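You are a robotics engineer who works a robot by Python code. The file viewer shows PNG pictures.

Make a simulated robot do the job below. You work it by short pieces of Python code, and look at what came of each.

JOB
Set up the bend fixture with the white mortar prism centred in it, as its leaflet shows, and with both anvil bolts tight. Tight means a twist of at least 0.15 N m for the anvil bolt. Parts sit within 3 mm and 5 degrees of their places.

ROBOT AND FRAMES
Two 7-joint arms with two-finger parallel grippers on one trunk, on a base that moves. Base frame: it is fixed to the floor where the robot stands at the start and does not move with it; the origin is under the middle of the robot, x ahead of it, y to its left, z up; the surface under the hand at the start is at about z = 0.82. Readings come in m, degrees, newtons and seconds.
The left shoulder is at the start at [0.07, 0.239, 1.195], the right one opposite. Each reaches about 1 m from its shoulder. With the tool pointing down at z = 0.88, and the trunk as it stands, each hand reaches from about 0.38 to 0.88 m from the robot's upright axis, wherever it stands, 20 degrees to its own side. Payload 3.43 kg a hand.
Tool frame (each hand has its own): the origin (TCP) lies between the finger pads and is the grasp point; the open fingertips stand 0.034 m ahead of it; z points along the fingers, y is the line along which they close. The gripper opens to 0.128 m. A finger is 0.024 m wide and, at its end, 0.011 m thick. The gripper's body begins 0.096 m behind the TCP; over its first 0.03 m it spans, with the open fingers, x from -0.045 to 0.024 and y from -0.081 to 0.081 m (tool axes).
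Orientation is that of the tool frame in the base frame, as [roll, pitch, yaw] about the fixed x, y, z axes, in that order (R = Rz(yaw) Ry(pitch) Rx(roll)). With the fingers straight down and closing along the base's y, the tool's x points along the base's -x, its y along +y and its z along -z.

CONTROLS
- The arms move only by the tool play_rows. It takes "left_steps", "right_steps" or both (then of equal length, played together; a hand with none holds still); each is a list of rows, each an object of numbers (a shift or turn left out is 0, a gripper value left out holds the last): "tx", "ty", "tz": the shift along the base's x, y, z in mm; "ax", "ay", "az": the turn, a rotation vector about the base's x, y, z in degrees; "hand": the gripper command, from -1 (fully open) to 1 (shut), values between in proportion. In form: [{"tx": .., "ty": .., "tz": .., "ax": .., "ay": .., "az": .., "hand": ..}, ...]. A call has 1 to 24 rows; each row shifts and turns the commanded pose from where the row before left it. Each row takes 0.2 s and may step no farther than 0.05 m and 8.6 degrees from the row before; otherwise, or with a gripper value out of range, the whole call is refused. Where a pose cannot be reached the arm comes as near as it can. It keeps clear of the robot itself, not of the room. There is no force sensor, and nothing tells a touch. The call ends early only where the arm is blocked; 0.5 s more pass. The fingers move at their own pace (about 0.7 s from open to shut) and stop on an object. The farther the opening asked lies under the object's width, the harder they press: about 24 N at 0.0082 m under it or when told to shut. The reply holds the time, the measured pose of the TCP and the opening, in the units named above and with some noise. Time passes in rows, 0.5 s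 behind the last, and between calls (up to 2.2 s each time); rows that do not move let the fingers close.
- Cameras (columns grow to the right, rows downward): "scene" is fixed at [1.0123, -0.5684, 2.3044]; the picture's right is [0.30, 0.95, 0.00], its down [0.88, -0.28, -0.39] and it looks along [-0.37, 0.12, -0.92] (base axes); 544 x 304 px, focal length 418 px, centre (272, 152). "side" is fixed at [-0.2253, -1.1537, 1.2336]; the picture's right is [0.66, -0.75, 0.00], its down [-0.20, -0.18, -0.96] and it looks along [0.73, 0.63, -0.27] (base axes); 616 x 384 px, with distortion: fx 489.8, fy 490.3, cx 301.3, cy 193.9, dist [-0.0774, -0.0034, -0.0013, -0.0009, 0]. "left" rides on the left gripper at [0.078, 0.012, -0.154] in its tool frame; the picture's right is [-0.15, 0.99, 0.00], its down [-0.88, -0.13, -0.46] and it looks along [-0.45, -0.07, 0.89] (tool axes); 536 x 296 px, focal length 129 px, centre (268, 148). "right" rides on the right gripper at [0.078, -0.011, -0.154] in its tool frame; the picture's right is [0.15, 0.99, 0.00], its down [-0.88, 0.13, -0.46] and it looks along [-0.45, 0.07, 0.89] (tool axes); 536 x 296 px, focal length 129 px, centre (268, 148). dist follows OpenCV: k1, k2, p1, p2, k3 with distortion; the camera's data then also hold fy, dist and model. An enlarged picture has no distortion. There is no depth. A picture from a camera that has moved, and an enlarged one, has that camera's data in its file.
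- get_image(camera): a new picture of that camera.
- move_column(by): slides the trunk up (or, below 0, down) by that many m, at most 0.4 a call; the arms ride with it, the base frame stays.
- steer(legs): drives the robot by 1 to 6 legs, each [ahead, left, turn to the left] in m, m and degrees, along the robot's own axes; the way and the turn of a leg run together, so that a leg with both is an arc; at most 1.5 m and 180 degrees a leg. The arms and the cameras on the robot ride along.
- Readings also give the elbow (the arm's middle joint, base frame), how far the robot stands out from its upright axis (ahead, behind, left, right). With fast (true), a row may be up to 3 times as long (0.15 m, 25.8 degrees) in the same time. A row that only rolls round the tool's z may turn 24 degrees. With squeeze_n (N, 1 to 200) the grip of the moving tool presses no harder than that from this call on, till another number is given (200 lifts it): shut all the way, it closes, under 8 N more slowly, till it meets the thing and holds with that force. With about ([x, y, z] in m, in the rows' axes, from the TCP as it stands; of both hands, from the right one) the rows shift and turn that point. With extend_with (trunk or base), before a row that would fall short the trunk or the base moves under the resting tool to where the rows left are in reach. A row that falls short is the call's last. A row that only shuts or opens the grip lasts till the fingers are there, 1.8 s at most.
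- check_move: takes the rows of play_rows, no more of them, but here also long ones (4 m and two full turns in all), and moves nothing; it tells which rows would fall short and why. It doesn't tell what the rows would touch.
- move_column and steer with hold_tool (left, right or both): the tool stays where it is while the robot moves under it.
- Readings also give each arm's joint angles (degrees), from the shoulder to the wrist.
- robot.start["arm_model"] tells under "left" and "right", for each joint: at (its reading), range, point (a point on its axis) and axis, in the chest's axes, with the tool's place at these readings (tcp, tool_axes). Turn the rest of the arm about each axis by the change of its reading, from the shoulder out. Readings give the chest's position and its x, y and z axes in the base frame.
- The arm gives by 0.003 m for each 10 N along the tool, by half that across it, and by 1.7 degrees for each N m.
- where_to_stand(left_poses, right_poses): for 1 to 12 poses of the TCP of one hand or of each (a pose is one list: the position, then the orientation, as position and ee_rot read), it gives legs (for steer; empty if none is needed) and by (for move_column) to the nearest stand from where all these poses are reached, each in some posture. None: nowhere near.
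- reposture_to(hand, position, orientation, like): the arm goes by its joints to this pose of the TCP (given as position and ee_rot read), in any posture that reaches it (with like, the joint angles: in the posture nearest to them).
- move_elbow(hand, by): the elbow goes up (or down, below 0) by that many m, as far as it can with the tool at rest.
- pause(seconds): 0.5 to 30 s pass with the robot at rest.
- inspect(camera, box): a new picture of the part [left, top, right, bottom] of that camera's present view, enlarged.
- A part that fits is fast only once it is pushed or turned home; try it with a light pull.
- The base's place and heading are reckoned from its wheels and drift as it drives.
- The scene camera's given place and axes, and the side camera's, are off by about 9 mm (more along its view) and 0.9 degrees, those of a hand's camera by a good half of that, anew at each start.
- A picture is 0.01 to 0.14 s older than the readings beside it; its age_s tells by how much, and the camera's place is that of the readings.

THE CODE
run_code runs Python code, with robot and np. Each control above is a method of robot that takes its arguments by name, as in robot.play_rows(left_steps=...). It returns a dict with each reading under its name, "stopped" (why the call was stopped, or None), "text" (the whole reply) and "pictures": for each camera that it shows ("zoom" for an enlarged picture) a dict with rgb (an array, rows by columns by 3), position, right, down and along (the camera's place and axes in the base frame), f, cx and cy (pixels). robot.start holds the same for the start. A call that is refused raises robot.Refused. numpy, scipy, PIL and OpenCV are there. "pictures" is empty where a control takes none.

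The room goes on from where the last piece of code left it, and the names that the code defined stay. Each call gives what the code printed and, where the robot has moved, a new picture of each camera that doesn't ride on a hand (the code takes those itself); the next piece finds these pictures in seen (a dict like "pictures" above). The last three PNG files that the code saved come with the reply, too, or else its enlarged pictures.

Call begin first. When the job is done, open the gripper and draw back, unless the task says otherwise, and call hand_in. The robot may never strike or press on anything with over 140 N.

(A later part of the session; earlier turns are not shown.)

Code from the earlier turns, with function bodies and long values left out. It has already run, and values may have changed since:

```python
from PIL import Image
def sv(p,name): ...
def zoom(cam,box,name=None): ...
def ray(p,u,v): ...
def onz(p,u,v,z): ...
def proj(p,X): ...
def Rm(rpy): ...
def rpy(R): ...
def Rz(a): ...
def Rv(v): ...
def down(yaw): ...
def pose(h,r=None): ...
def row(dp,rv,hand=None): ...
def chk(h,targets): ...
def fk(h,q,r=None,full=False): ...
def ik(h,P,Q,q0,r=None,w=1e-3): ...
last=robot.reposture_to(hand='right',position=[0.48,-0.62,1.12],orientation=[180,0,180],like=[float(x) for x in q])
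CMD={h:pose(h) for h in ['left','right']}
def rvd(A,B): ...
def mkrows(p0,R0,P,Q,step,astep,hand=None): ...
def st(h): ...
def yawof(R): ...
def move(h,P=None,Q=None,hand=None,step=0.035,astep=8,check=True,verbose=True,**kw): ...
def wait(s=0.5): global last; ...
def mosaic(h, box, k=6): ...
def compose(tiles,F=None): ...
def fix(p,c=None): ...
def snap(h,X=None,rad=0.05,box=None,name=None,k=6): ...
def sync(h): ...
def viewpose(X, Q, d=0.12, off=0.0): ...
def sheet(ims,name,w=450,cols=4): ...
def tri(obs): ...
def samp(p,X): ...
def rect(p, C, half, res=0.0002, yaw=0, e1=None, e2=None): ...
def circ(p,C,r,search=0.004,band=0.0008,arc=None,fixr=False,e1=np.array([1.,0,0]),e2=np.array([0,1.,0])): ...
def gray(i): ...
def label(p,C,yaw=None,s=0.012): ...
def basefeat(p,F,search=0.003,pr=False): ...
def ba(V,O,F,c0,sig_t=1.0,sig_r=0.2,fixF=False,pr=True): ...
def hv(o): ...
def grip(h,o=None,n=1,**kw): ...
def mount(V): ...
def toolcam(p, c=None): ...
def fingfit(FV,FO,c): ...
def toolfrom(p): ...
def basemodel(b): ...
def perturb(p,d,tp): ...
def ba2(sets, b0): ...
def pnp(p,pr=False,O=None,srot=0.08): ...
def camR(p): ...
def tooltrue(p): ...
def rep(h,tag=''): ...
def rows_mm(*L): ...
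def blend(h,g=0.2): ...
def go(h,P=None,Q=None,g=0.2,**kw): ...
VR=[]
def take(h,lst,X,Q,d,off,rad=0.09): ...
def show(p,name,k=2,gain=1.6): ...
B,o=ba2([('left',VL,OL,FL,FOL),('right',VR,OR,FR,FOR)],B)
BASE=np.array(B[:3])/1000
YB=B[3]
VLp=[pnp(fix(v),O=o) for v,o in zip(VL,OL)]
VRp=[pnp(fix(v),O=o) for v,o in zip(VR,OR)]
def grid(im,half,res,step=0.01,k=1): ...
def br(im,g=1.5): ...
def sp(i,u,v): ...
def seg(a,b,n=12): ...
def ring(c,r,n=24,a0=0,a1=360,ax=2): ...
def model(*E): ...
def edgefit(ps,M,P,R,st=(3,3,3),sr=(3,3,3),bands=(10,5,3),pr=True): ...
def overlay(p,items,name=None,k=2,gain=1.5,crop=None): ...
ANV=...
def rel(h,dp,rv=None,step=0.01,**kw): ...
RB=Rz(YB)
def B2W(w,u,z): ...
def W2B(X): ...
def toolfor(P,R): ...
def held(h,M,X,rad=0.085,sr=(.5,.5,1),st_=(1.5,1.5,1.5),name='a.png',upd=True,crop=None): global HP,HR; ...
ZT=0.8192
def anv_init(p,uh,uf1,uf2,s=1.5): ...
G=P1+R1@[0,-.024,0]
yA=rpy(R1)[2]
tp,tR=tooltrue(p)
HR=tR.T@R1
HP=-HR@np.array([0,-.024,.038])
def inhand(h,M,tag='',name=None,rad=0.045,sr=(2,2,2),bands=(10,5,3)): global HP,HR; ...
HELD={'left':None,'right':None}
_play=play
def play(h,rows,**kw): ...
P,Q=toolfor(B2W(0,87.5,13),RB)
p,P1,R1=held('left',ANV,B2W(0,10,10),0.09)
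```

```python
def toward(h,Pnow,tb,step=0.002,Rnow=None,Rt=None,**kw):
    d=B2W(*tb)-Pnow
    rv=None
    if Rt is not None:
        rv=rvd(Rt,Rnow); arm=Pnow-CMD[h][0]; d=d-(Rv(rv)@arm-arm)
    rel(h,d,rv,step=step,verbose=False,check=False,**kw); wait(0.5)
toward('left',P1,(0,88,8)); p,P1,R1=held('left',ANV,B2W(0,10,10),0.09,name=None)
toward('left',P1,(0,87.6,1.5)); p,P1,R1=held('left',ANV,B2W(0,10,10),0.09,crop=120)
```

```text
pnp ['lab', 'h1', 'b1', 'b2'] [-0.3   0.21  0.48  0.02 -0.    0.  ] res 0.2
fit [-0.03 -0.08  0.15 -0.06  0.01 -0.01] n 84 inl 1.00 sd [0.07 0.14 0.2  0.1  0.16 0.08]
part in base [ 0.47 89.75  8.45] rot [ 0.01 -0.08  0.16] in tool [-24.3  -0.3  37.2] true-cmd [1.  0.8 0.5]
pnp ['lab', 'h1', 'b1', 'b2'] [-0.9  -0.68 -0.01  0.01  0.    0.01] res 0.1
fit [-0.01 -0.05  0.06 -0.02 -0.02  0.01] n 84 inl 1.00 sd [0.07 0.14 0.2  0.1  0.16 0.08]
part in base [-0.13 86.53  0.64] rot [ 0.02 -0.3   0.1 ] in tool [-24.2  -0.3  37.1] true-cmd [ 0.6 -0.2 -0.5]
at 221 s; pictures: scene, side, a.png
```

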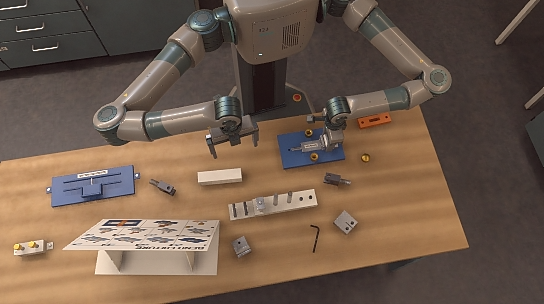

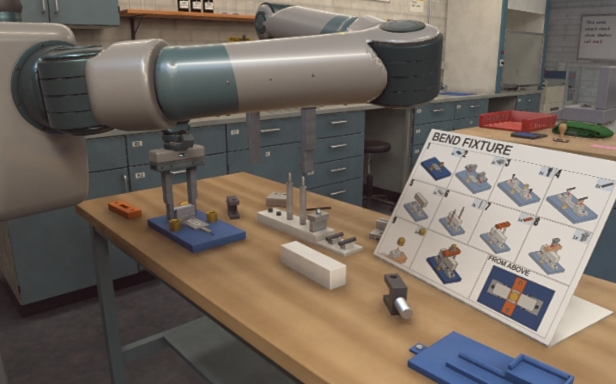

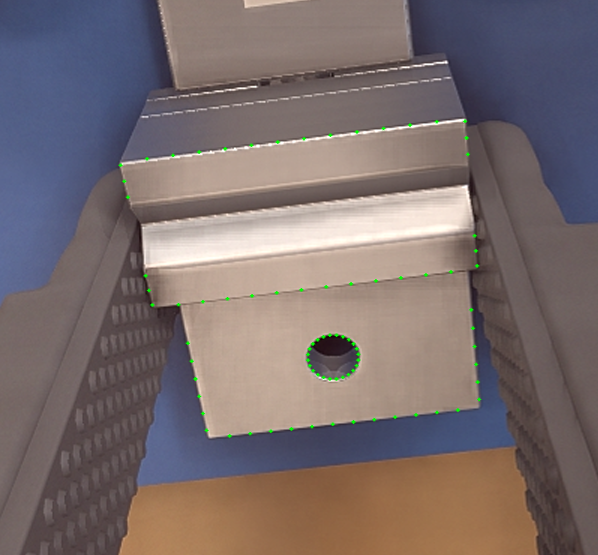

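```python
toward('left',P1,(0,85.7,-0.4),step=0.0007); p,P1,R1=held('left',ANV,B2W(0,10,10),0.09,crop=120)
```

```text
pnp ['lab', 'h1', 'b1', 'b2'] [-0.08 -0.45 -0.2  -0.   -0.    0.04] res 0.1
fit [-0.01 -0.01 -0.02 -0.01  0.02 -0.02] n 84 inl 1.00 sd [0.07 0.14 0.2  0.1  0.16 0.08]
part in base [-0.15 86.54 -0.53] rot [ 0.09 -0.04  0.12] in tool [-24.2  -0.3  37.1] true-cmd [ 0.7  0.6 -0.6]
at 223 s; pictures: scene, side, a.png
```

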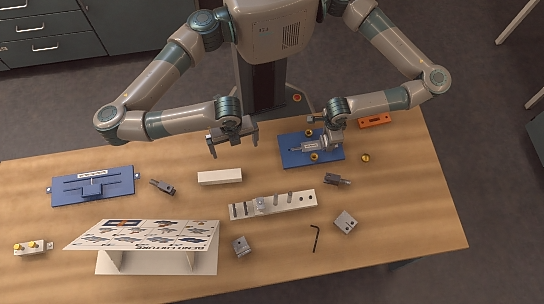

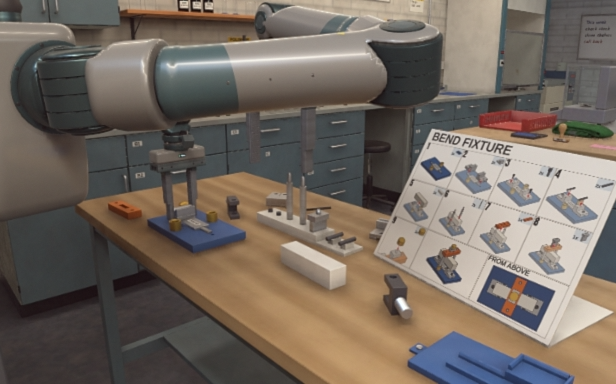

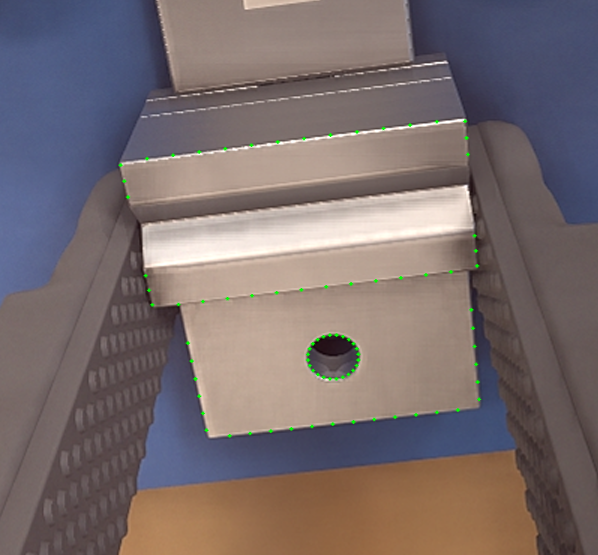

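```python
rel('left',RB@[0,-0.0007,0],step=0.00025,check=False); wait(0.5); p,P1,R1=held('left',ANV,B2W(0,10,10),0.09,name=None)
HELD['left']=None
grip('left',0.056); grip('left',0.075)
rel('left',[0,0,0.045],step=0.012)
def camover(h,X,yaw,ht):
    # TCP pose with the camera straight above X
    Q=down(yaw); t=toolcam(dict(cam=h))['position']; P=np.array(X)-Q@t; P[2]=X[2]+ht; return P,Q
P,Q=camover('left',B2W(0,86,14),YB+90,0.075); go('left',P,Q); wait(0.5)
p=pnp(snap('left',B2W(0,40,10),0.075),True)
P1,R1=edgefit(p,ANV,B2W(0,86,0),RB,st=(1,1,.05),sr=(.05,.05,1)); print(W2B(P1),rvd(R1,RB),W2B(p['position']))
show(rect(p,B2W(0,70,14),(0.04,0.03),0.0001,YB),'a.png',1,2)
```

```text
left pos [ 0.4693 -0.1477  0.8785] yaw 81.8 tilt [-0.26 -0.37] err mm [ 1.6  0.7 -0.5] deg [ 0.14 -0.02  0.04] open 0.0498 q [  78   31  -90  127 -102   91   -3]
pnp ['lab', 'h1', 'b1', 'b2'] [-0.33 -0.67  0.33 -0.02  0.    0.04] res 0.1
fit [-0.04 -0.06  0.11  0.    0.04  0.02] n 84 inl 1.00 sd [0.07 0.13 0.2  0.1  0.16 0.08]
part in base [-0.16 86.47 -0.1 ] rot [ 0.28 -0.15  0.09] in tool [-24.1  -0.2  37. ] true-cmd [ 0.8  1.2 -0.4]
left opening 0.0558
left opening 0.0748
left pos [ 0.4663 -0.1493  0.9244] yaw 81.8 tilt [-0.28 -0.57] err mm [-1.4 -0.9  0.4] deg [-0.05  0.01  0.04] open 0.0748 q [ 82  31 -86 128 -96  93  -2]
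left pos [ 0.4989 -0.048   0.9292] yaw 81.7 tilt [-0.31 -0.06] err mm [ 2.3 -1.9 -1.4] deg [-0.06  0.31  0.08] open 0.0748 q [ 84  46 -86 127 -94  92 -17]
pnp ['h2', 'b2'] [ 0.25 -0.11  0.6   0.01 -0.03 -0.21] res 0.5
fit [-0.04 -0.04 -0.05  0.01 -0.01 -0.12] n 84 inl 0.85 sd [0.04 0.03 0.05 0.05 0.05 0.07]
[-0.034  85.9577 -0.0545] [ 0.0074 -0.0051 -0.1155] [  2.1598  85.4257 242.8893]
at 228 s; pictures: scene, side, a.png
```

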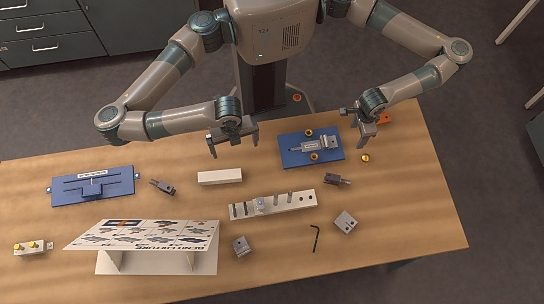

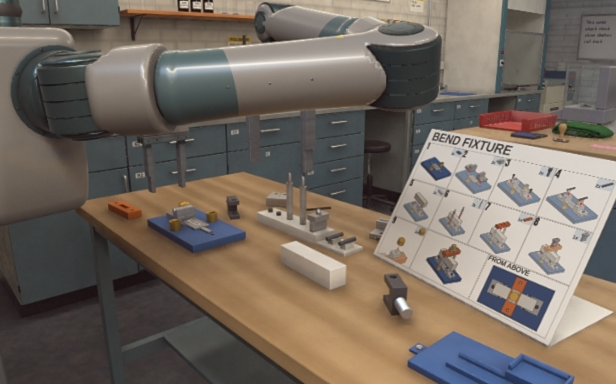

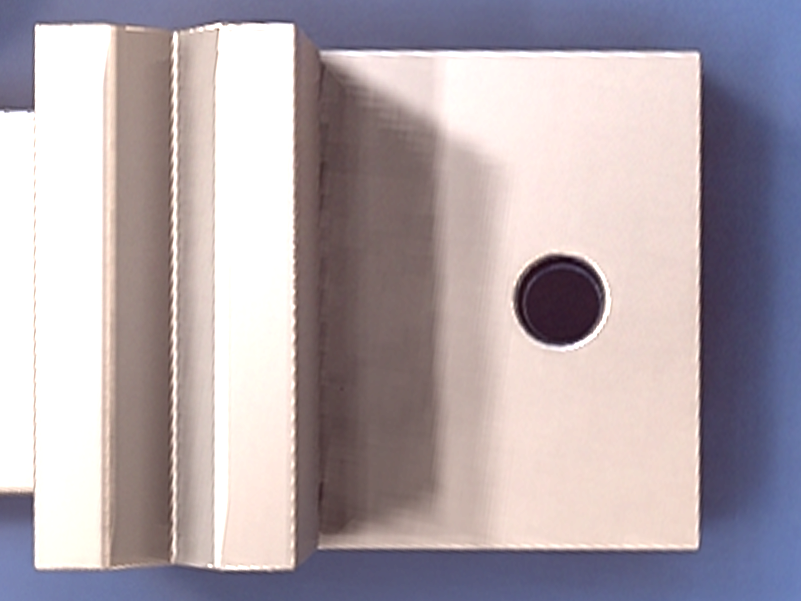

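```python
USE={'lab','h1','b1','b2'}
_bf=basefeat
def basefeat(p,F,search=0.003,pr=False): return {k:v for k,v in _bf(p,F,search,pr).items() if k in USE}
go('left',[0.52,0.05,1.02],down(0))
go('right',[0.70,-0.52,1.04],down(0)); wait(0.5)
w1=snap('right',box=[100,60,400,200],k=3); show(w1,'a.png',1.5,1.3)
zoom('scene',[180,200,290,285],'b.png')
```

```text
left pos [0.5191 0.0502 1.0215] yaw 0.0 tilt [-0.2 -0.1] err mm [-0.9  0.2  1.5] deg [-0.1  0.2  0. ] open 0.0748 q [  89   57  -78  123  -84   99 -114]
right pos [ 0.6999 -0.5209  1.0392] yaw 0.1 tilt [-0.1 -0.1] err mm [-0.1 -0.9 -0.8] deg [-0.1  0.1  0.1] open 0.1279 q [  92   40  -80   85   90 -101   45]
at 234 s; pictures: scene, side, a.png, b.png
```

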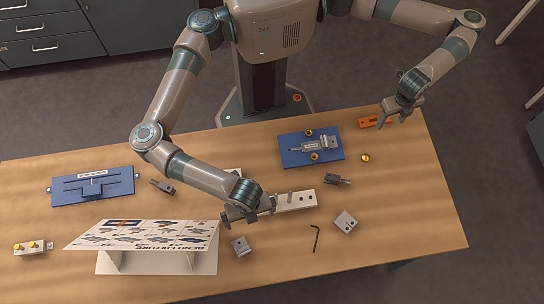

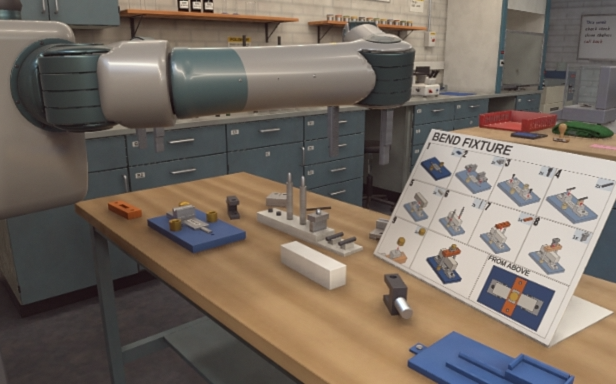

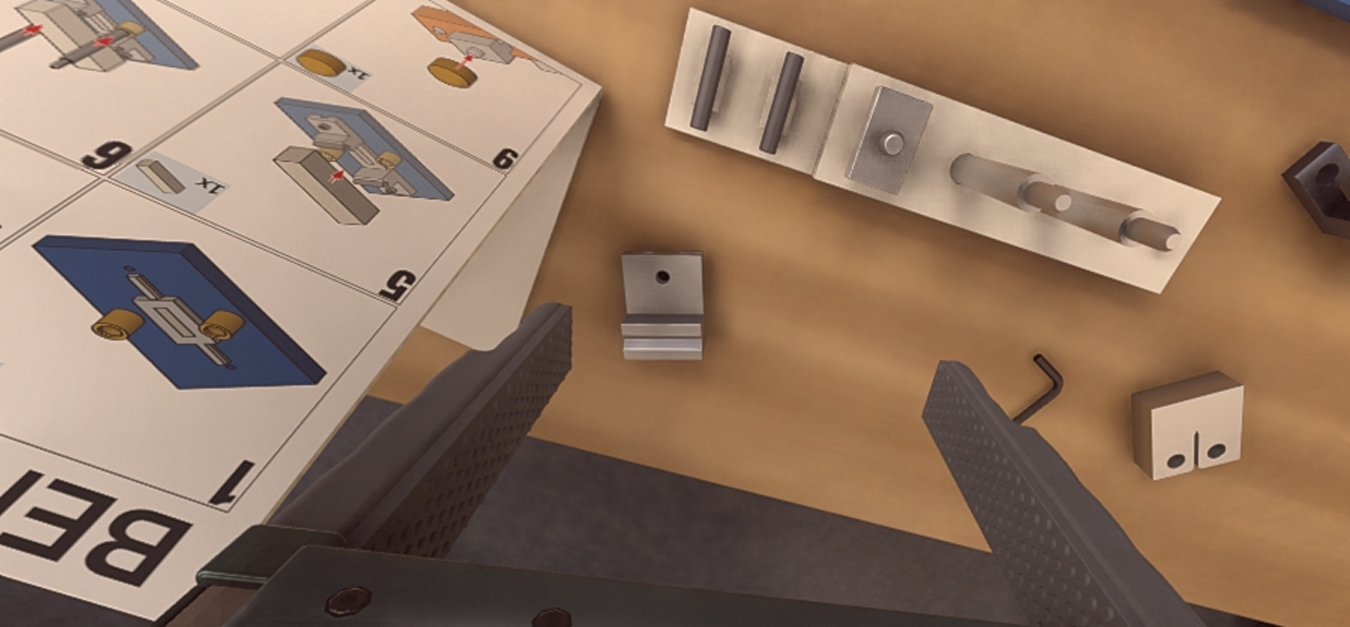

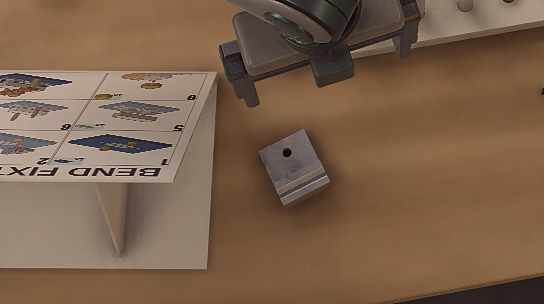

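```python
zs=zoom('scene',[180,200,290,285]); 
LB=onz(w1,601/1.5,90/1.5,ZT); print('bottom',LB, 'scene',onz(zs,217,72,ZT))
zz=dict(zs); zz['position']=zs['position']+LB-onz(zs,217,72,ZT)
LT,e=tri([(w1,157/1.5,619/1.5),(zz,172,183)]); print('top',LT,e)
print('foot corner',onz(zz,207,269,ZT))
P2,R2=anv_init(w1,(662,277),(622,254),(703,254)); print(P2,rpy(R2))
p=snap('right',P2+[0.015,0,0.02],0.06); P2,R2=edgefit(p,ANV,P2,R2,st=(3,3,1),sr=(.05,.05,4)); print(P2,rpy(R2),P2+R2@[0,-.024,0]); overlay(p,[(ANV,P2,R2)],'a.png')
r=robot.get_image(camera='side'); zoom('side',[300,20,450,170],'b.png')
```

```text
bottom [ 0.6255 -0.6212  0.8192] scene [ 0.6115 -0.639   0.8192]
top [ 0.7699 -0.6712  1.0815] [array([15.8,  4.6]), array([-6.3, -2.5])]
foot corner [ 0.8084 -0.6798  0.8192]
[ 0.7253 -0.5758  0.8192] [ 0.      0.     98.9071]
fit [-0.02 -0.05 -0.38  0.   -0.   -0.27] n 84 inl 1.00 sd [0.18 0.08 0.49 0.05 0.05 0.15]
[ 0.7253 -0.5759  0.8188] [-0.0015 -0.0028 98.6383] [ 0.749  -0.5723  0.8188]
at 234 s; pictures: a.png, b.png
```

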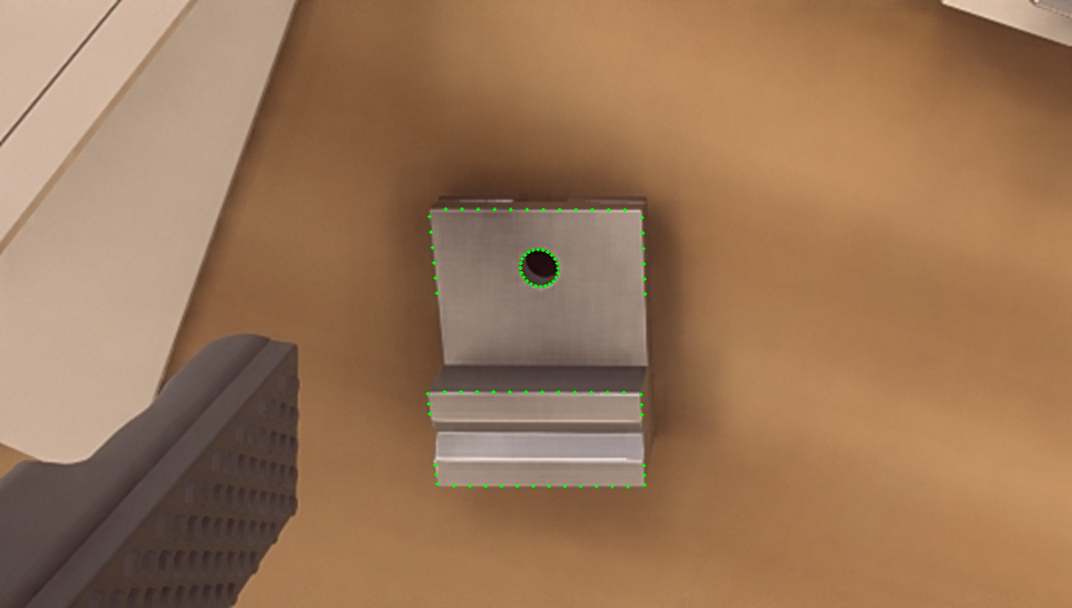

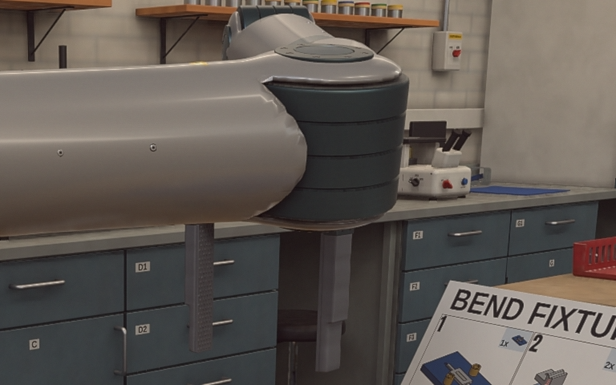

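```python
G=P2+R2@[0,-.036,0]; yB=rpy(R2)[2]-180
go('right',[0.72,-0.50,1.06],down(yB),hand=hv(0.046))
go('right',[G[0],G[1],1.04]); 
go('right',[G[0],G[1],0.91],step=0.02); wait(0.5)
p=snap('right',P2+[0.015,0,0.02],0.05); P2,R2=edgefit(p,ANV,P2,R2,st=(3,3,.5),sr=(.05,.05,2)); tp,tR=tooltrue(p)
print('grasp pt in tool',tR.T@(P2+R2@[0,-.036,0]-tp)*1000, yawof(tR)-rpy(R2)[2]); overlay(p,[(ANV,P2,R2)],'a.png'); zoom('scene',[180,200,290,285],'b.png')
```

```text
right pos [ 0.7207 -0.4994  1.0606] yaw -81.5 tilt [-0.3  -0.04] err mm [0.7 0.6 0.6] deg [-0.04  0.3  -0.14] open 0.0455 q [  95   36  -81   79   92 -102  126]
right pos [ 0.762  -0.5709  1.0386] yaw -81.4 tilt [-0.21  0.07] err mm [ 1.1 -0.5 -1.4] deg [ 0.08  0.15 -0.01] open 0.0455 q [  93   36  -82   66   88 -101  112]
right pos [ 0.7622 -0.5715  0.9084] yaw -81.3 tilt [-0.1  -0.02] err mm [ 1.3 -1.1 -1.6] deg [-0.02  0.01  0.09] open 0.0455 q [ 84  37 -85  68  85 -89 112]
fit [-0.26 -0.98  1.24 -0.    0.03 -0.06] n 80 inl 0.95 sd [0.04 0.09 0.23 0.05 0.05 0.1 ]
grasp pt in tool [ 0.5425  0.2415 89.7999] -179.97999539465906
at 241 s; pictures: scene, side, a.png, b.png
```

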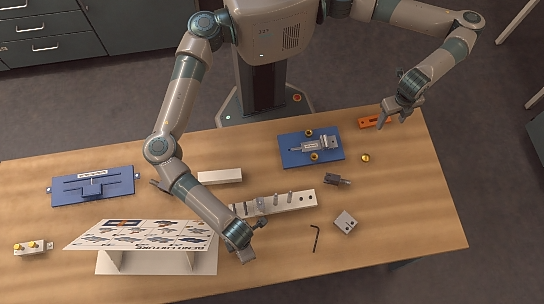

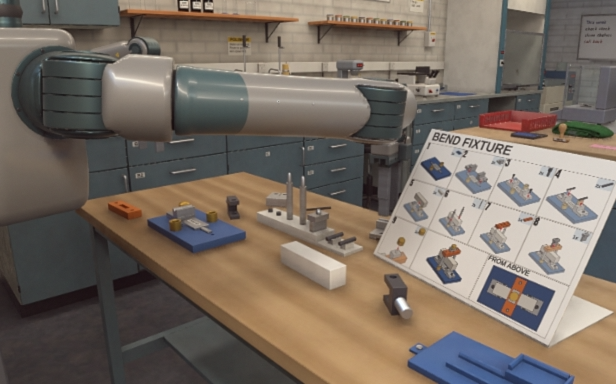

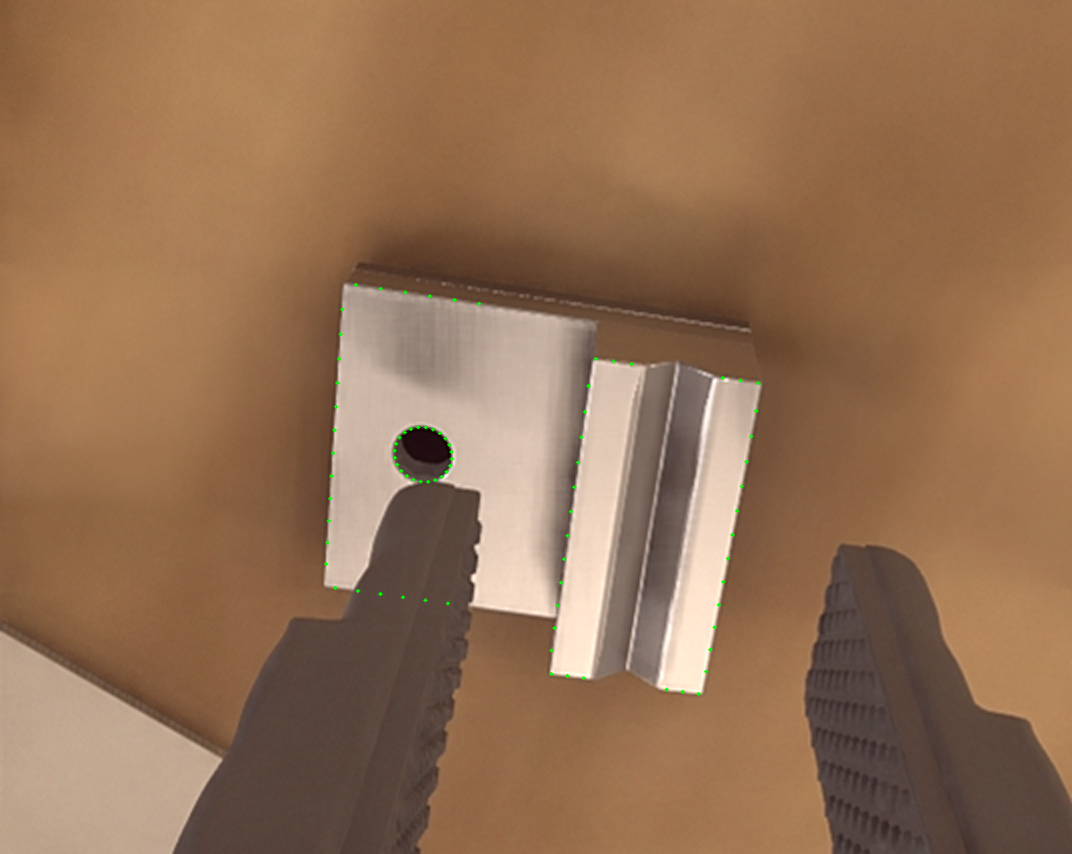

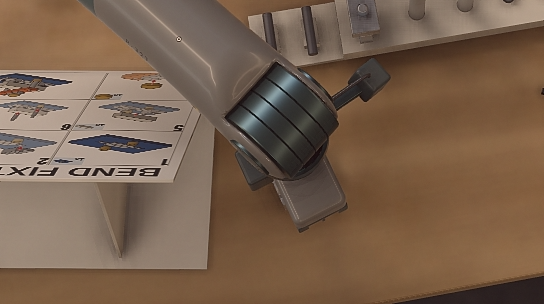

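```python
rel('right',P2+R2@[0,-.036,0.0505]-tp,step=0.008)
play('right',[dict(hand=hv(0.030))]); grip('right',None,3); HELD['right']=last['right_opening']
HR=tR.T@R2; HP=-HR@np.array([0,-.036,.0505])
inhand('right',ANV,'gripped')
rel('right',[0,0,0.010],step=0.0025); inhand('right',ANV,'lift 10')
rel('right',[0.0,0.05,0.0],step=0.01); inhand('right',ANV,'side 50',name='a.png')
```

```text
right pos [ 0.7617 -0.57    0.8683] yaw -81.3 tilt [-0.1  -0.02] err mm [ 0.4  0.4 -2.1] deg [-0.02  0.01  0.07] open 0.0455 q [ 80  36 -85  67  83 -86 112]
right opening 0.0238
gripped t 243.9 in tool [ -0.05 -36.31  49.01] tilt [-0.39  0.22] open 0.0238
right pos [ 0.7594 -0.5711  0.8788] yaw -81.3 tilt [-0.1  -0.02] err mm [-1.9 -0.7 -1.6] deg [-0.02  0.01  0.07] open 0.0238 q [ 81  37 -85  68  83 -87 112]
lift 10 t 245.2 in tool [ -0.31 -36.35  49.18] tilt [0.18 0.25] open 0.0238
right pos [ 0.7604 -0.521   0.8795] yaw -81.3 tilt [-0.08 -0.11] err mm [-0.9 -0.6 -0.9] deg [-0.12 -0.01  0.07] open 0.0238 q [ 80  33 -84  69  82 -87 117]
side 50 t 246.7 in tool [ -0.26 -36.34  49.18] tilt [0.05 0.28] open 0.0238
at 247 s; pictures: scene, side, a.png
```

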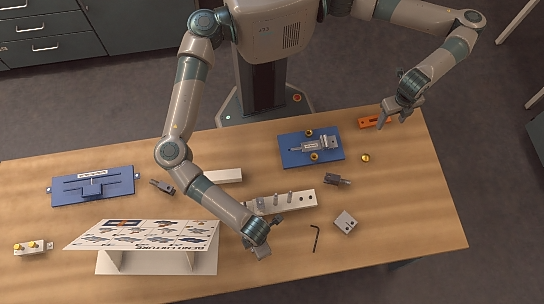

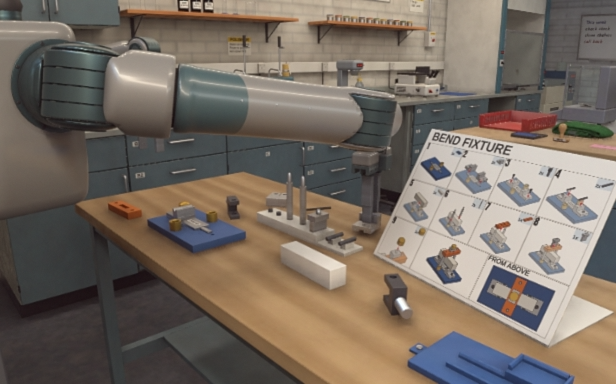

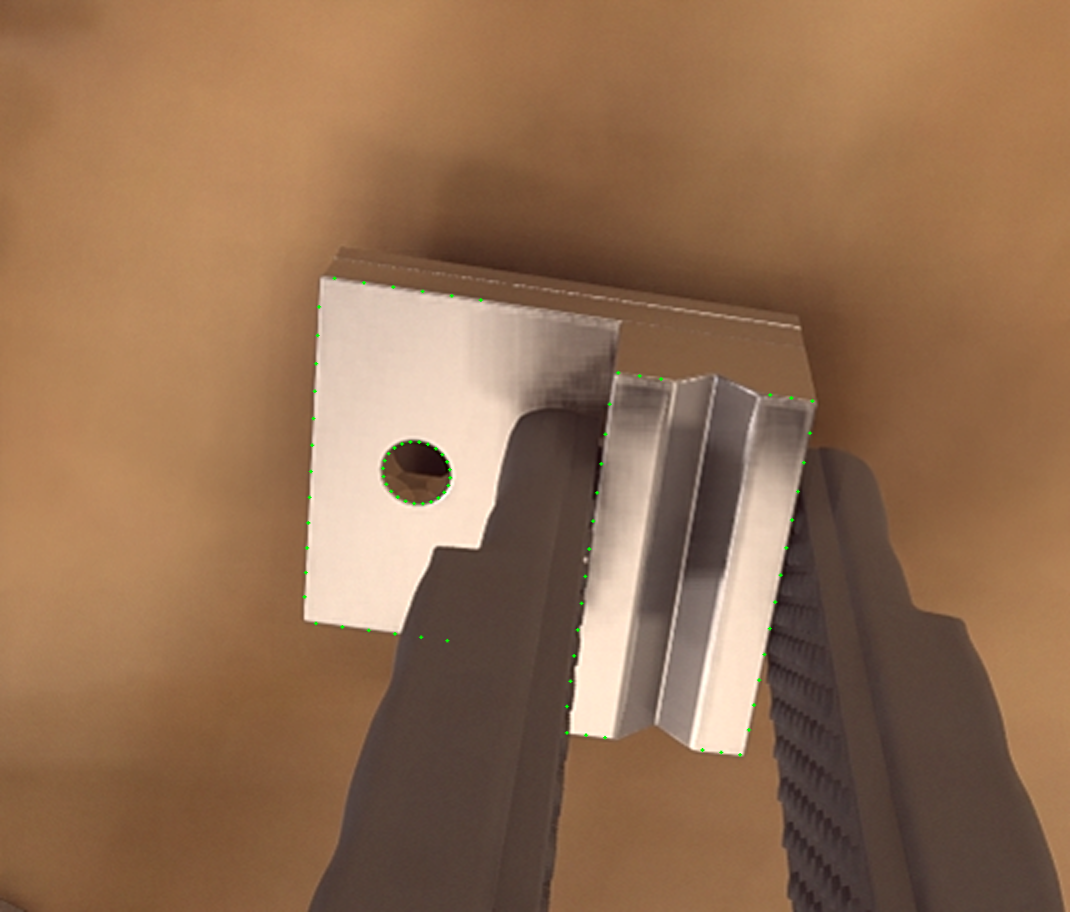

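```python
RB2=Rz(YB+180)
P,Q=toolfor(B2W(0,-88,13),RB2)
go('right',[0.745,-0.48,0.90],step=0.012,g=0.1)
go('right',[0.735,-0.42,0.90],Q,step=0.012,astep=6,g=0.1); inhand('right',ANV)
go('right',[0.735,-0.25,0.922],step=0.015,g=0.1)
go('right',[0.70,-0.225,0.925],step=0.015,g=0.1); inhand('right',ANV)
go('right',[0.56,-0.235,0.925],step=0.015,g=0.1)
go('right',[P[0],P[1]-0.005,0.922],step=0.012,g=0.1)
go('right',P,Q,step=0.006,g=0.1); wait(0.5)
USE={'lab','b1','b2'}
p,P2,R2=held('right',ANV,B2W(0,-20,10),0.085,name=None); overlay(p,[(ANV,P2,R2)],'a.png',k=1)
```

```text
right pos [ 0.7435 -0.4791  0.9001] yaw -81.3 tilt [-0.08 -0.11] err mm [-1.5  0.9  0.1] deg [-0.12 -0.01  0.07] open 0.0238 q [ 83  32 -86  75  84 -89 124]
right pos [ 0.7336 -0.4207  0.8988] yaw -8.2 tilt [-0.06  0.31] err mm [-1.4 -0.7 -1.2] deg [0.03 0.04 0.08] open 0.0238 q [ 84  28 -88  77  85 -88  57]
 t 251.9 in tool [  0.07 -36.13  48.89] tilt [-0.18 -0.23] open 0.0238
right pos [ 0.7349 -0.2499  0.9215] yaw -8.2 tilt [0.03 0.2 ] err mm [-0.1  0.1 -0.5] deg [-0.09 -0.04  0.08] open 0.0238 q [ 85   9 -86  66  84 -91  65]
right pos [ 0.6987 -0.2261  0.9245] yaw -8.2 tilt [-0.07  0.21] err mm [-1.3 -1.1 -0.5] deg [-0.06  0.06  0.07] open 0.0238 q [ 86   9 -88  74  86 -90  73]
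 t 256.1 in tool [  0.34 -36.04  48.31] tilt [-0.35 -0.15] open 0.0238
right pos [ 0.5561 -0.2355  0.9238] yaw -8.2 tilt [-0.07  0.21] err mm [-3.9 -0.5 -1.2] deg [-0.06  0.05  0.06] open 0.0238 q [ 84  17 -87 105  85 -92  96]
right pos [ 0.4484 -0.266   0.9214] yaw -8.2 tilt [-0.07  0.21] err mm [-3.4 -0.6 -0.6] deg [-0.05  0.05  0.06] open 0.0238 q [ 84  21 -88 126  85 -93 113]
right pos [ 0.45   -0.2584  0.9044] yaw -8.2 tilt [0.03 0.2 ] err mm [-1.8  2.   0.4] deg [-0.08 -0.04  0.08] open 0.0238 q [ 82  20 -89 125  83 -92 113]
pnp ['lab', 'b1'] [-0.66 -0.36 -0.33 -0.01  0.01 -0.01] res 0.1
fit [ 0.09 -0.21 -0.23 -0.29  0.06 -0.18] n 82 inl 0.90 sd [0.13 0.08 0.22 0.17 0.18 0.12]
part in base [ -2.25 -86.74  13.42] rot [  0.62  -0.27 179.99] in tool [  0.2 -36.2  48.5] true-cmd [-1.4  1.2 -0.3]
at 264 s; pictures: scene, side, a.png
```

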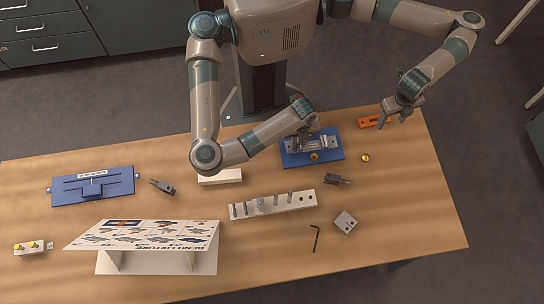

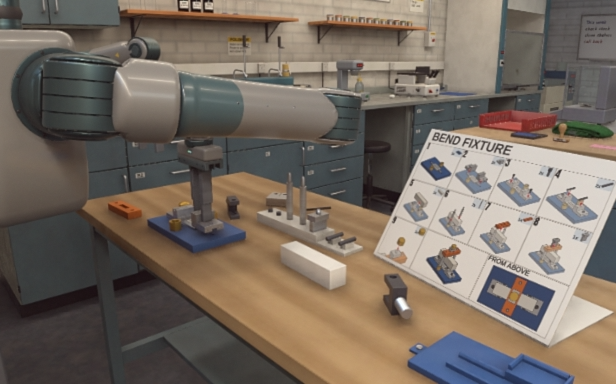

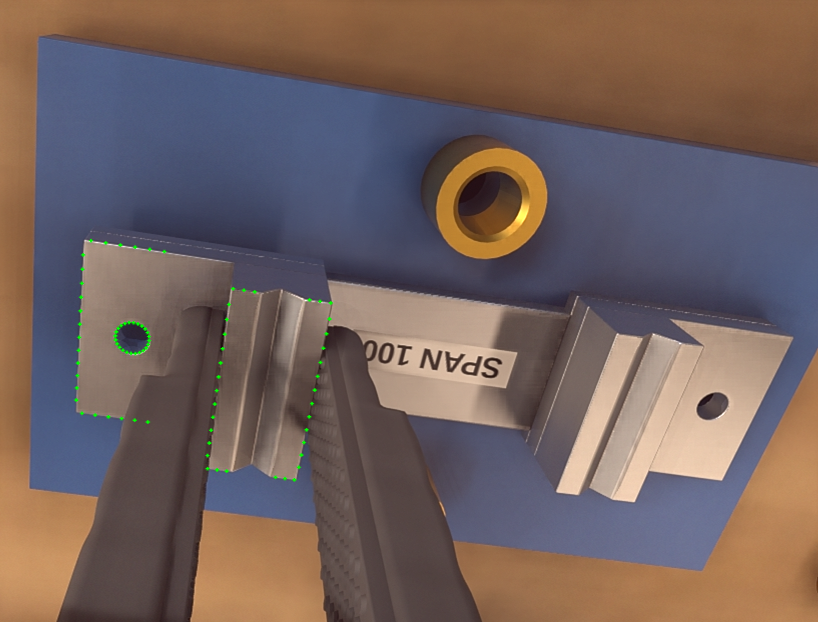

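```python
print(W2B(onz(p,39,36,BASE[2])),W2B(onz(p,30,488,BASE[2])),W2B(onz(p,703,570,BASE[2])))
for nm,M,ax in [('w-',seg([-75,-90,0],[-75,90,0],20),0),('w+',seg([75,-60,0],[75,60,0],20),0),('u-',seg([-70,-120,0],[20,-120,0],20),1),('u+',seg([-70,120,0],[20,120,0],20),1)]:
    o=[]
    for v in VLp+VRp:
        try:
            s=np.array([.001,.001,.001]); s[ax]=5
            P,R=edgefit(v,M,BASE,RB,st=s,sr=(.001,.001,.001),bands=(14,6,3),pr=False); o.append(np.round(W2B(P)[ax],1))
        except Exception as e: pass
    print(nm,[float(x) for x in o])
```

```text
[ -69.9437 -119.6001    0.    ] [  69.8628 -119.6029    0.    ] [ 69.6015 120.5115   0.    ]
w- [0.9, -1.5, 5.1, 5.2, 5.1, 5.2, -1.7, -1.8, -0.2, 5.1, 0.2, 1.1, 0.5, 1.7, 5.1, 5.1, 5.1, 5.1, -0.0, 5.1, 2.4, -1.4]
w+ [-5.1, -5.2, 2.5, -1.3, 0.4, -5.1, -5.1, -5.2, -5.1, -5.1, -5.2, -5.1, -5.0, -5.1, 2.9, -1.6, -1.7, -5.1, -5.1, -5.0, -5.2, -5.1]
u- [0.1, 0.1, 0.1, 0.0, 0.0, 0.0, 0.2, 0.2, 0.0, 0.3, 0.0, 0.0, 0.2, 0.1, 0.2, 0.2, 0.0, 0.1, 0.0, 0.1, 0.0, 0.0]
u+ [0.0, -0.1, -0.0, -0.0, 0.1, -0.1, -0.1, -0.0, 0.0, 0.0, 0.0, -0.0, -0.1, 0.2, 0.1, 0.1, 0.0, 0.0, -0.0, -0.0, -0.1, -0.1]
at 264 s; pictures: none, as the robot has not moved
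```

```python
BM=model(seg([-69.9,-120,0],[-69.9,120,0],30),seg([69.9,-120,0],[69.9,120,0],30),seg([-70,-119.95,0],[70,-119.95,0],20),seg([-70,119.95,0],[70,119.95,0],20),ring([-50,0,22.1],14,30),ring([50,0,22.1],14,30))
def pnp(p,pr=False,M=None,st=1.5,sr=0.1,bands=(7,4,2.5)):
    RB=Rz(B[3]); P,R=edgefit(p,M or BM,BASE,RB,st=(st,st,st),sr=(sr,sr,sr),bands=bands,pr=pr)
    T=RB@R.T; q=dict(p); q['position']=BASE+T@(p['position']-P)
    for k in('right','down','along'): q[k]=T@p[k]
    return q
for v,vp in list(zip(VR,VRp))[:5]: print(np.round((tooltrue(pnp(fix(v)))[0]-tooltrue(vp)[0])*1000,2))
p,P2,R2=held('right',ANV,B2W(0,-10,10),0.1,name=None)
toward('right',P2,(0,-88,8)); p,P2,R2=held('right',ANV,B2W(0,-10,10),0.1,name=None)
if abs(W2B(P2)[0])>0.8: toward('right',P2,(0,-88,7)); p,P2,R2=held('right',ANV,B2W(0,-10,10),0.1,name=None)
overlay(p,[(ANV,P2,R2),(BM,BASE,RB)],'a.png',k=1)
```

```text
[ 0.04 -0.09 -0.47]
[0.07 0.02 0.06]
[ 0.05  0.07 -0.02]
[-0.03  0.09 -0.01]
[0.04 0.08 0.01]
fit [ 0.74  0.41  0.4   0.03 -0.06  0.01] n 133 inl 0.93 sd [0.03 0.03 0.06 0.03 0.05 0.02]
fit [-0.02  0.02  0.04  0.01  0.02  0.04] n 82 inl 0.91 sd [0.13 0.08 0.22 0.17 0.18 0.12]
part in base [ -2.31 -86.72  13.47] rot [  -0.71    0.25 -179.97] in tool [  0.2 -36.2  48.5] true-cmd [-1.4  1.3 -0.3]
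fit [ 0.6   0.63  0.79  0.03 -0.03  0.01] n 131 inl 0.97 sd [0.03 0.03 0.06 0.03 0.04 0.02]
fit [ 0.05 -0.03 -0.09  0.03 -0.08 -0.04] n 82 inl 0.93 sd [0.13 0.08 0.22 0.17 0.18 0.11]
part in base [  0.03 -88.07   6.91] rot [  -0.63    0.29 -179.99] in tool [  0.2 -36.2  48.6] true-cmd [-1.4  1.2 -1.3]
at 265 s; pictures: scene, side, a.png
```

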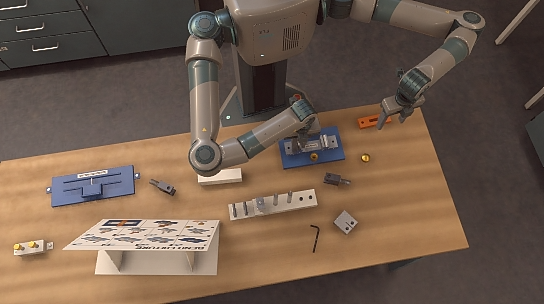

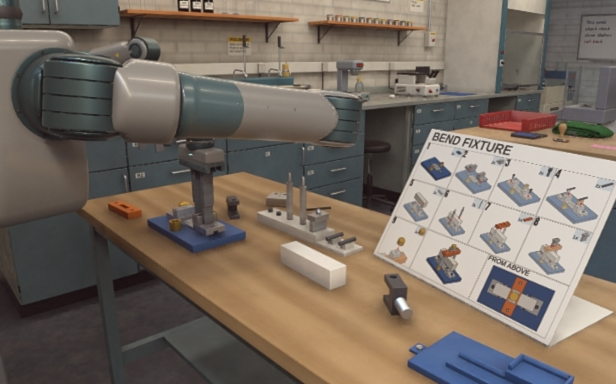

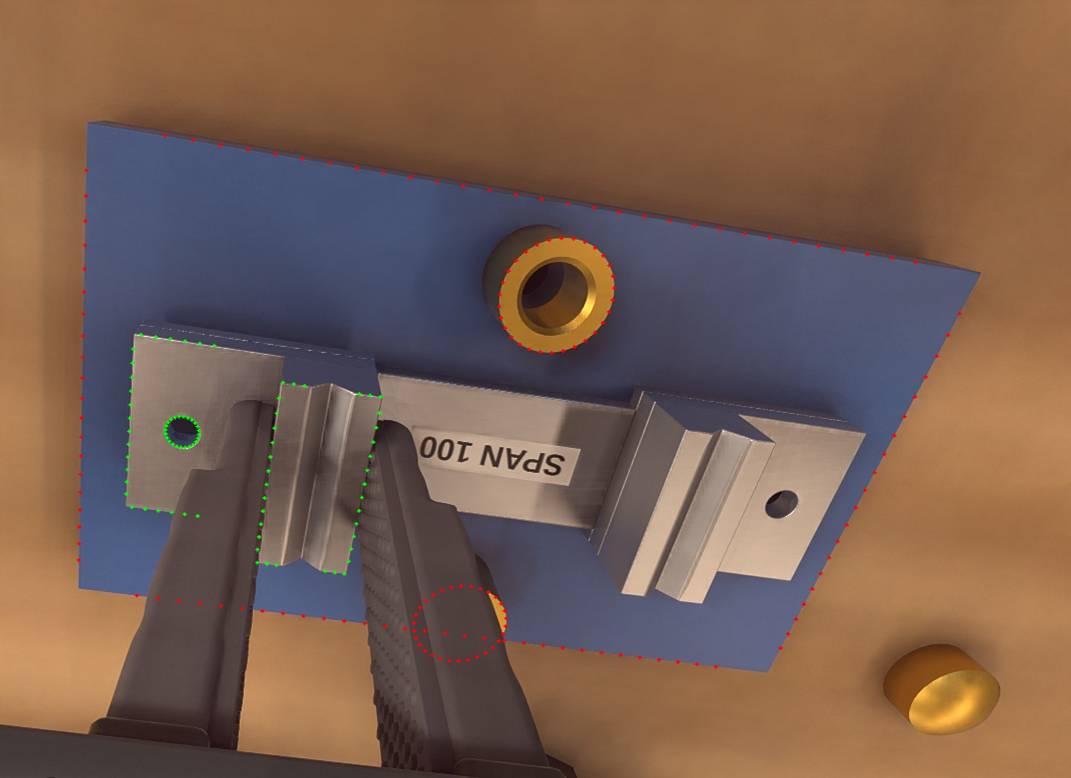

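```python
import io,contextlib
def quiet(f,*a,**k):
    s=io.StringIO()
    with contextlib.redirect_stdout(s): r=f(*a,**k)
    print(s.getvalue().strip().split('\n')[-1]); return r
toward('right',P2,(0,-87.3,1.2)); p,P2,R2=quiet(held,'right',ANV,B2W(0,-10,10),0.1,name=None)
if W2B(P2)[2]<2.5:
  for k in range(4):
    toward('right',P2,(0,-85.9,0.1),step=0.0004); p,P2,R2=quiet(held,'right',ANV,B2W(0,-10,10),0.1,name=None)
    if abs(W2B(P2)[1]+86)<0.25 and W2B(P2)[2]<0.5: break
overlay(p,[(ANV,P2,R2)],'a.png',k=2,crop=100)
```

```text
part in base [ -0.28 -87.29   0.77] rot [  -0.69    0.36 -179.93] in tool [  0.3 -36.2  48.5] true-cmd [-1.6  1.2 -1.8]
part in base [ -0.24 -86.04   0.45] rot [  -0.63    0.43 -179.96] in tool [  0.2 -36.2  48.5] true-cmd [-1.9  1.1 -1.4]
at 269 s; pictures: scene, side, a.png
```

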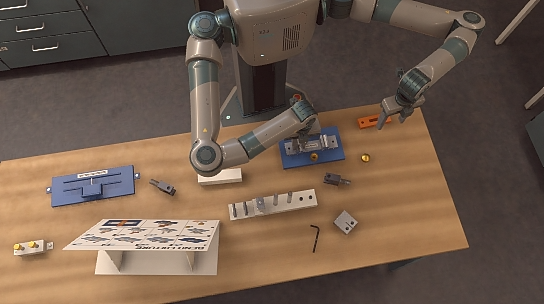

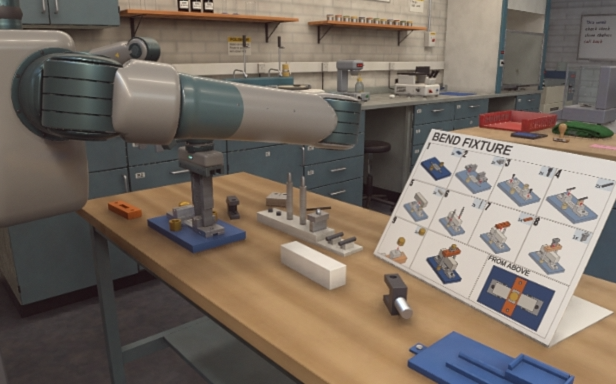

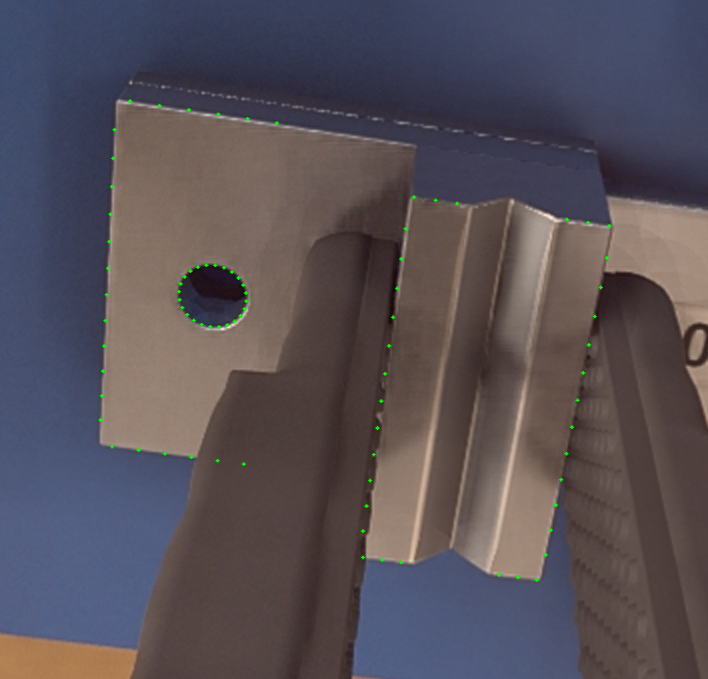

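```python
HELD['right']=None
grip('right',0.029); rel('right',[0,0,0.004],step=0.002,verbose=False); rel('right',[0,0,0.04],step=0.012,hand=hv(0.06))
ims=[]
for s,Rr in[(-1,RB2),(1,RB)]:
    P,Q=camover('right',B2W(0,86*s,14),YB,0.07); go('right',P,Q,hand=-1); wait(0.5)
    p=pnp(snap('right',B2W(0,60*s,10),0.08),True)
    P1,R1=edgefit(p,ANV,B2W(0,86*s,0),Rr,st=(1,1,.05),sr=(.05,.05,1),bands=(5,3)); print(W2B(P1),rvd(R1,Rr),W2B(p['position']))
    ims.append(br(rect(p,B2W(0,86*s,14),(0.012,0.012),0.00005,YB),2.2))
Image.fromarray(np.hstack(ims)).save('a.png')
```

```text
right opening 0.029
right pos [ 0.4525 -0.2581  0.9347] yaw -8.4 tilt [0.01 0.1 ] err mm [-1.8  1.6 -1.5] deg [-0.18 -0.02 -0.12] open 0.0597 q [ 85  20 -87 125  87 -94 114]
right pos [ 0.5337 -0.2922  0.9256] yaw -8.3 tilt [-0.38  0.16] err mm [ 0.6  0.9 -0. ] deg [0.16 0.38 0.08] open 0.1278 q [ 85  24 -87 114  86 -93  98]
fit [ 0.59  0.1  -0.7  -0.07 -0.13  0.03] n 124 inl 0.97 sd [0.02 0.03 0.08 0.06 0.06 0.02]
fit [-0.2   0.24 -0.06 -0.   -0.    0.04] n 84 inl 1.00 sd [0.03 0.03 0.05 0.05 0.05 0.07]
[ -0.2346 -85.7884  -0.0565] [-0.0048 -0.0016  0.044 ] [  0.4612 -85.4345 240.4143]
right pos [ 0.5552 -0.1206  0.922 ] yaw -8.3 tilt [ 0.1  -0.01] err mm [-3.   2.3 -3.6] deg [-0.01 -0.1   0.08] open 0.1278 q [ 84   1 -88  92  84 -92  98]
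fit [ 0.82  0.04 -0.75  0.01 -0.08  0.04] n 130 inl 0.96 sd [0.02 0.03 0.07 0.06 0.05 0.02]
fit [-0.3  -0.27 -0.06  0.04 -0.01  0.03] n 84 inl 0.94 sd [0.03 0.03 0.05 0.05 0.05 0.07]
[-0.2592 85.6877 -0.056 ] [ 0.0359 -0.009   0.0338] [ -3.1071  87.3518 237.4818]
at 275 s; pictures: scene, side, a.png
```

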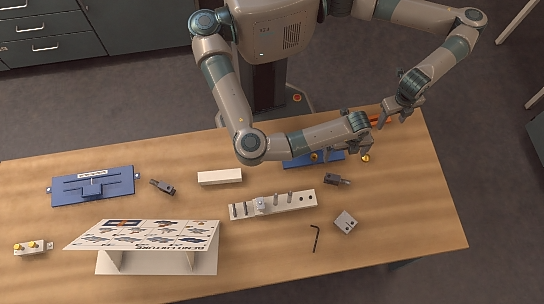

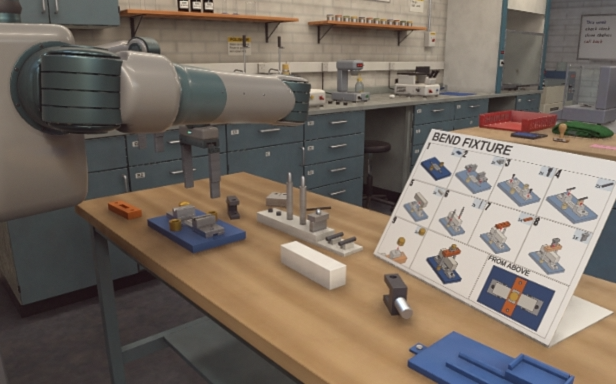

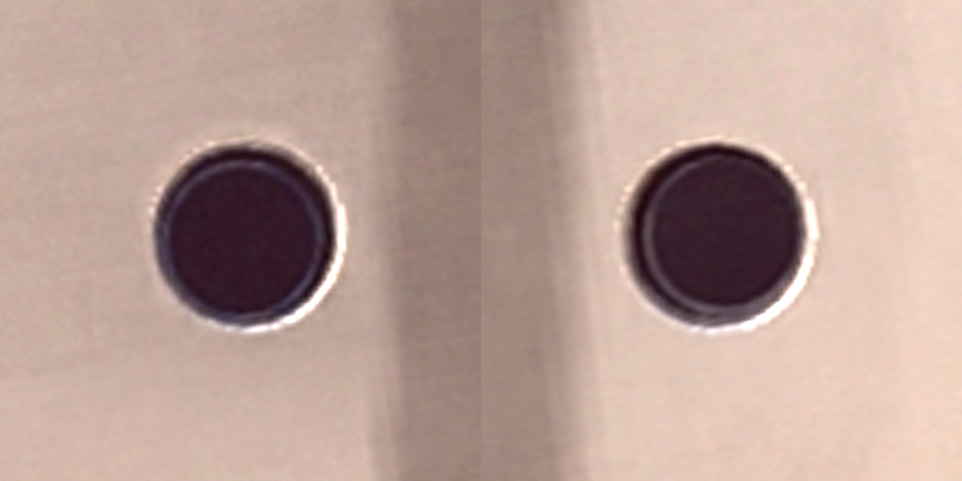

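```python
go('right',[0.56,-0.2,1.04],down(-8))
go('right',[0.62,-0.36,1.04],down(-8)); wait(0.5)
HC=np.array([0.635,-0.41,0.86])
h1=snap('right',box=[170,90,330,175]); show(h1,'a.png',1.5,1.3)
go('right',[0.66,-0.40,1.04],down(172-90)); go('right',None,down(172)); wait(0.5)
h2=snap('right',box=[190,85,350,175]); show(h2,'b.png',1.5,1.3)
```

```text
right pos [ 0.5598 -0.1979  1.038 ] yaw -8.2 tilt [0.01 0.1 ] err mm [-0.2  2.1 -2. ] deg [ 0.1  -0.01 -0.2 ] open 0.1278 q [  92   11  -80  100   94 -100   98]
right pos [ 0.617  -0.3604  1.0432] yaw -8.2 tilt [-0.08  0.11] err mm [-3.  -0.4  3.2] deg [ 0.11  0.08 -0.2 ] open 0.1278 q [  92   30  -79  101   94 -101   80]
right pos [ 0.6589 -0.4008  1.0393] yaw 82.0 tilt [-0.38  0.15] err mm [-1.1 -0.8 -0.7] deg [0.15 0.38 0.  ] open 0.1278 q [  89   32  -78   94   90 -102  -20]
right pos [ 0.6595 -0.4001  1.04  ] yaw 171.9 tilt [-0.23 -0.17] err mm [-0.3  0.1  0.1] deg [-0.17  0.23 -0.1 ] open 0.1278 q [  88   31  -76   94   89 -103 -110]
at 285 s; pictures: scene, side, a.png, b.png
```

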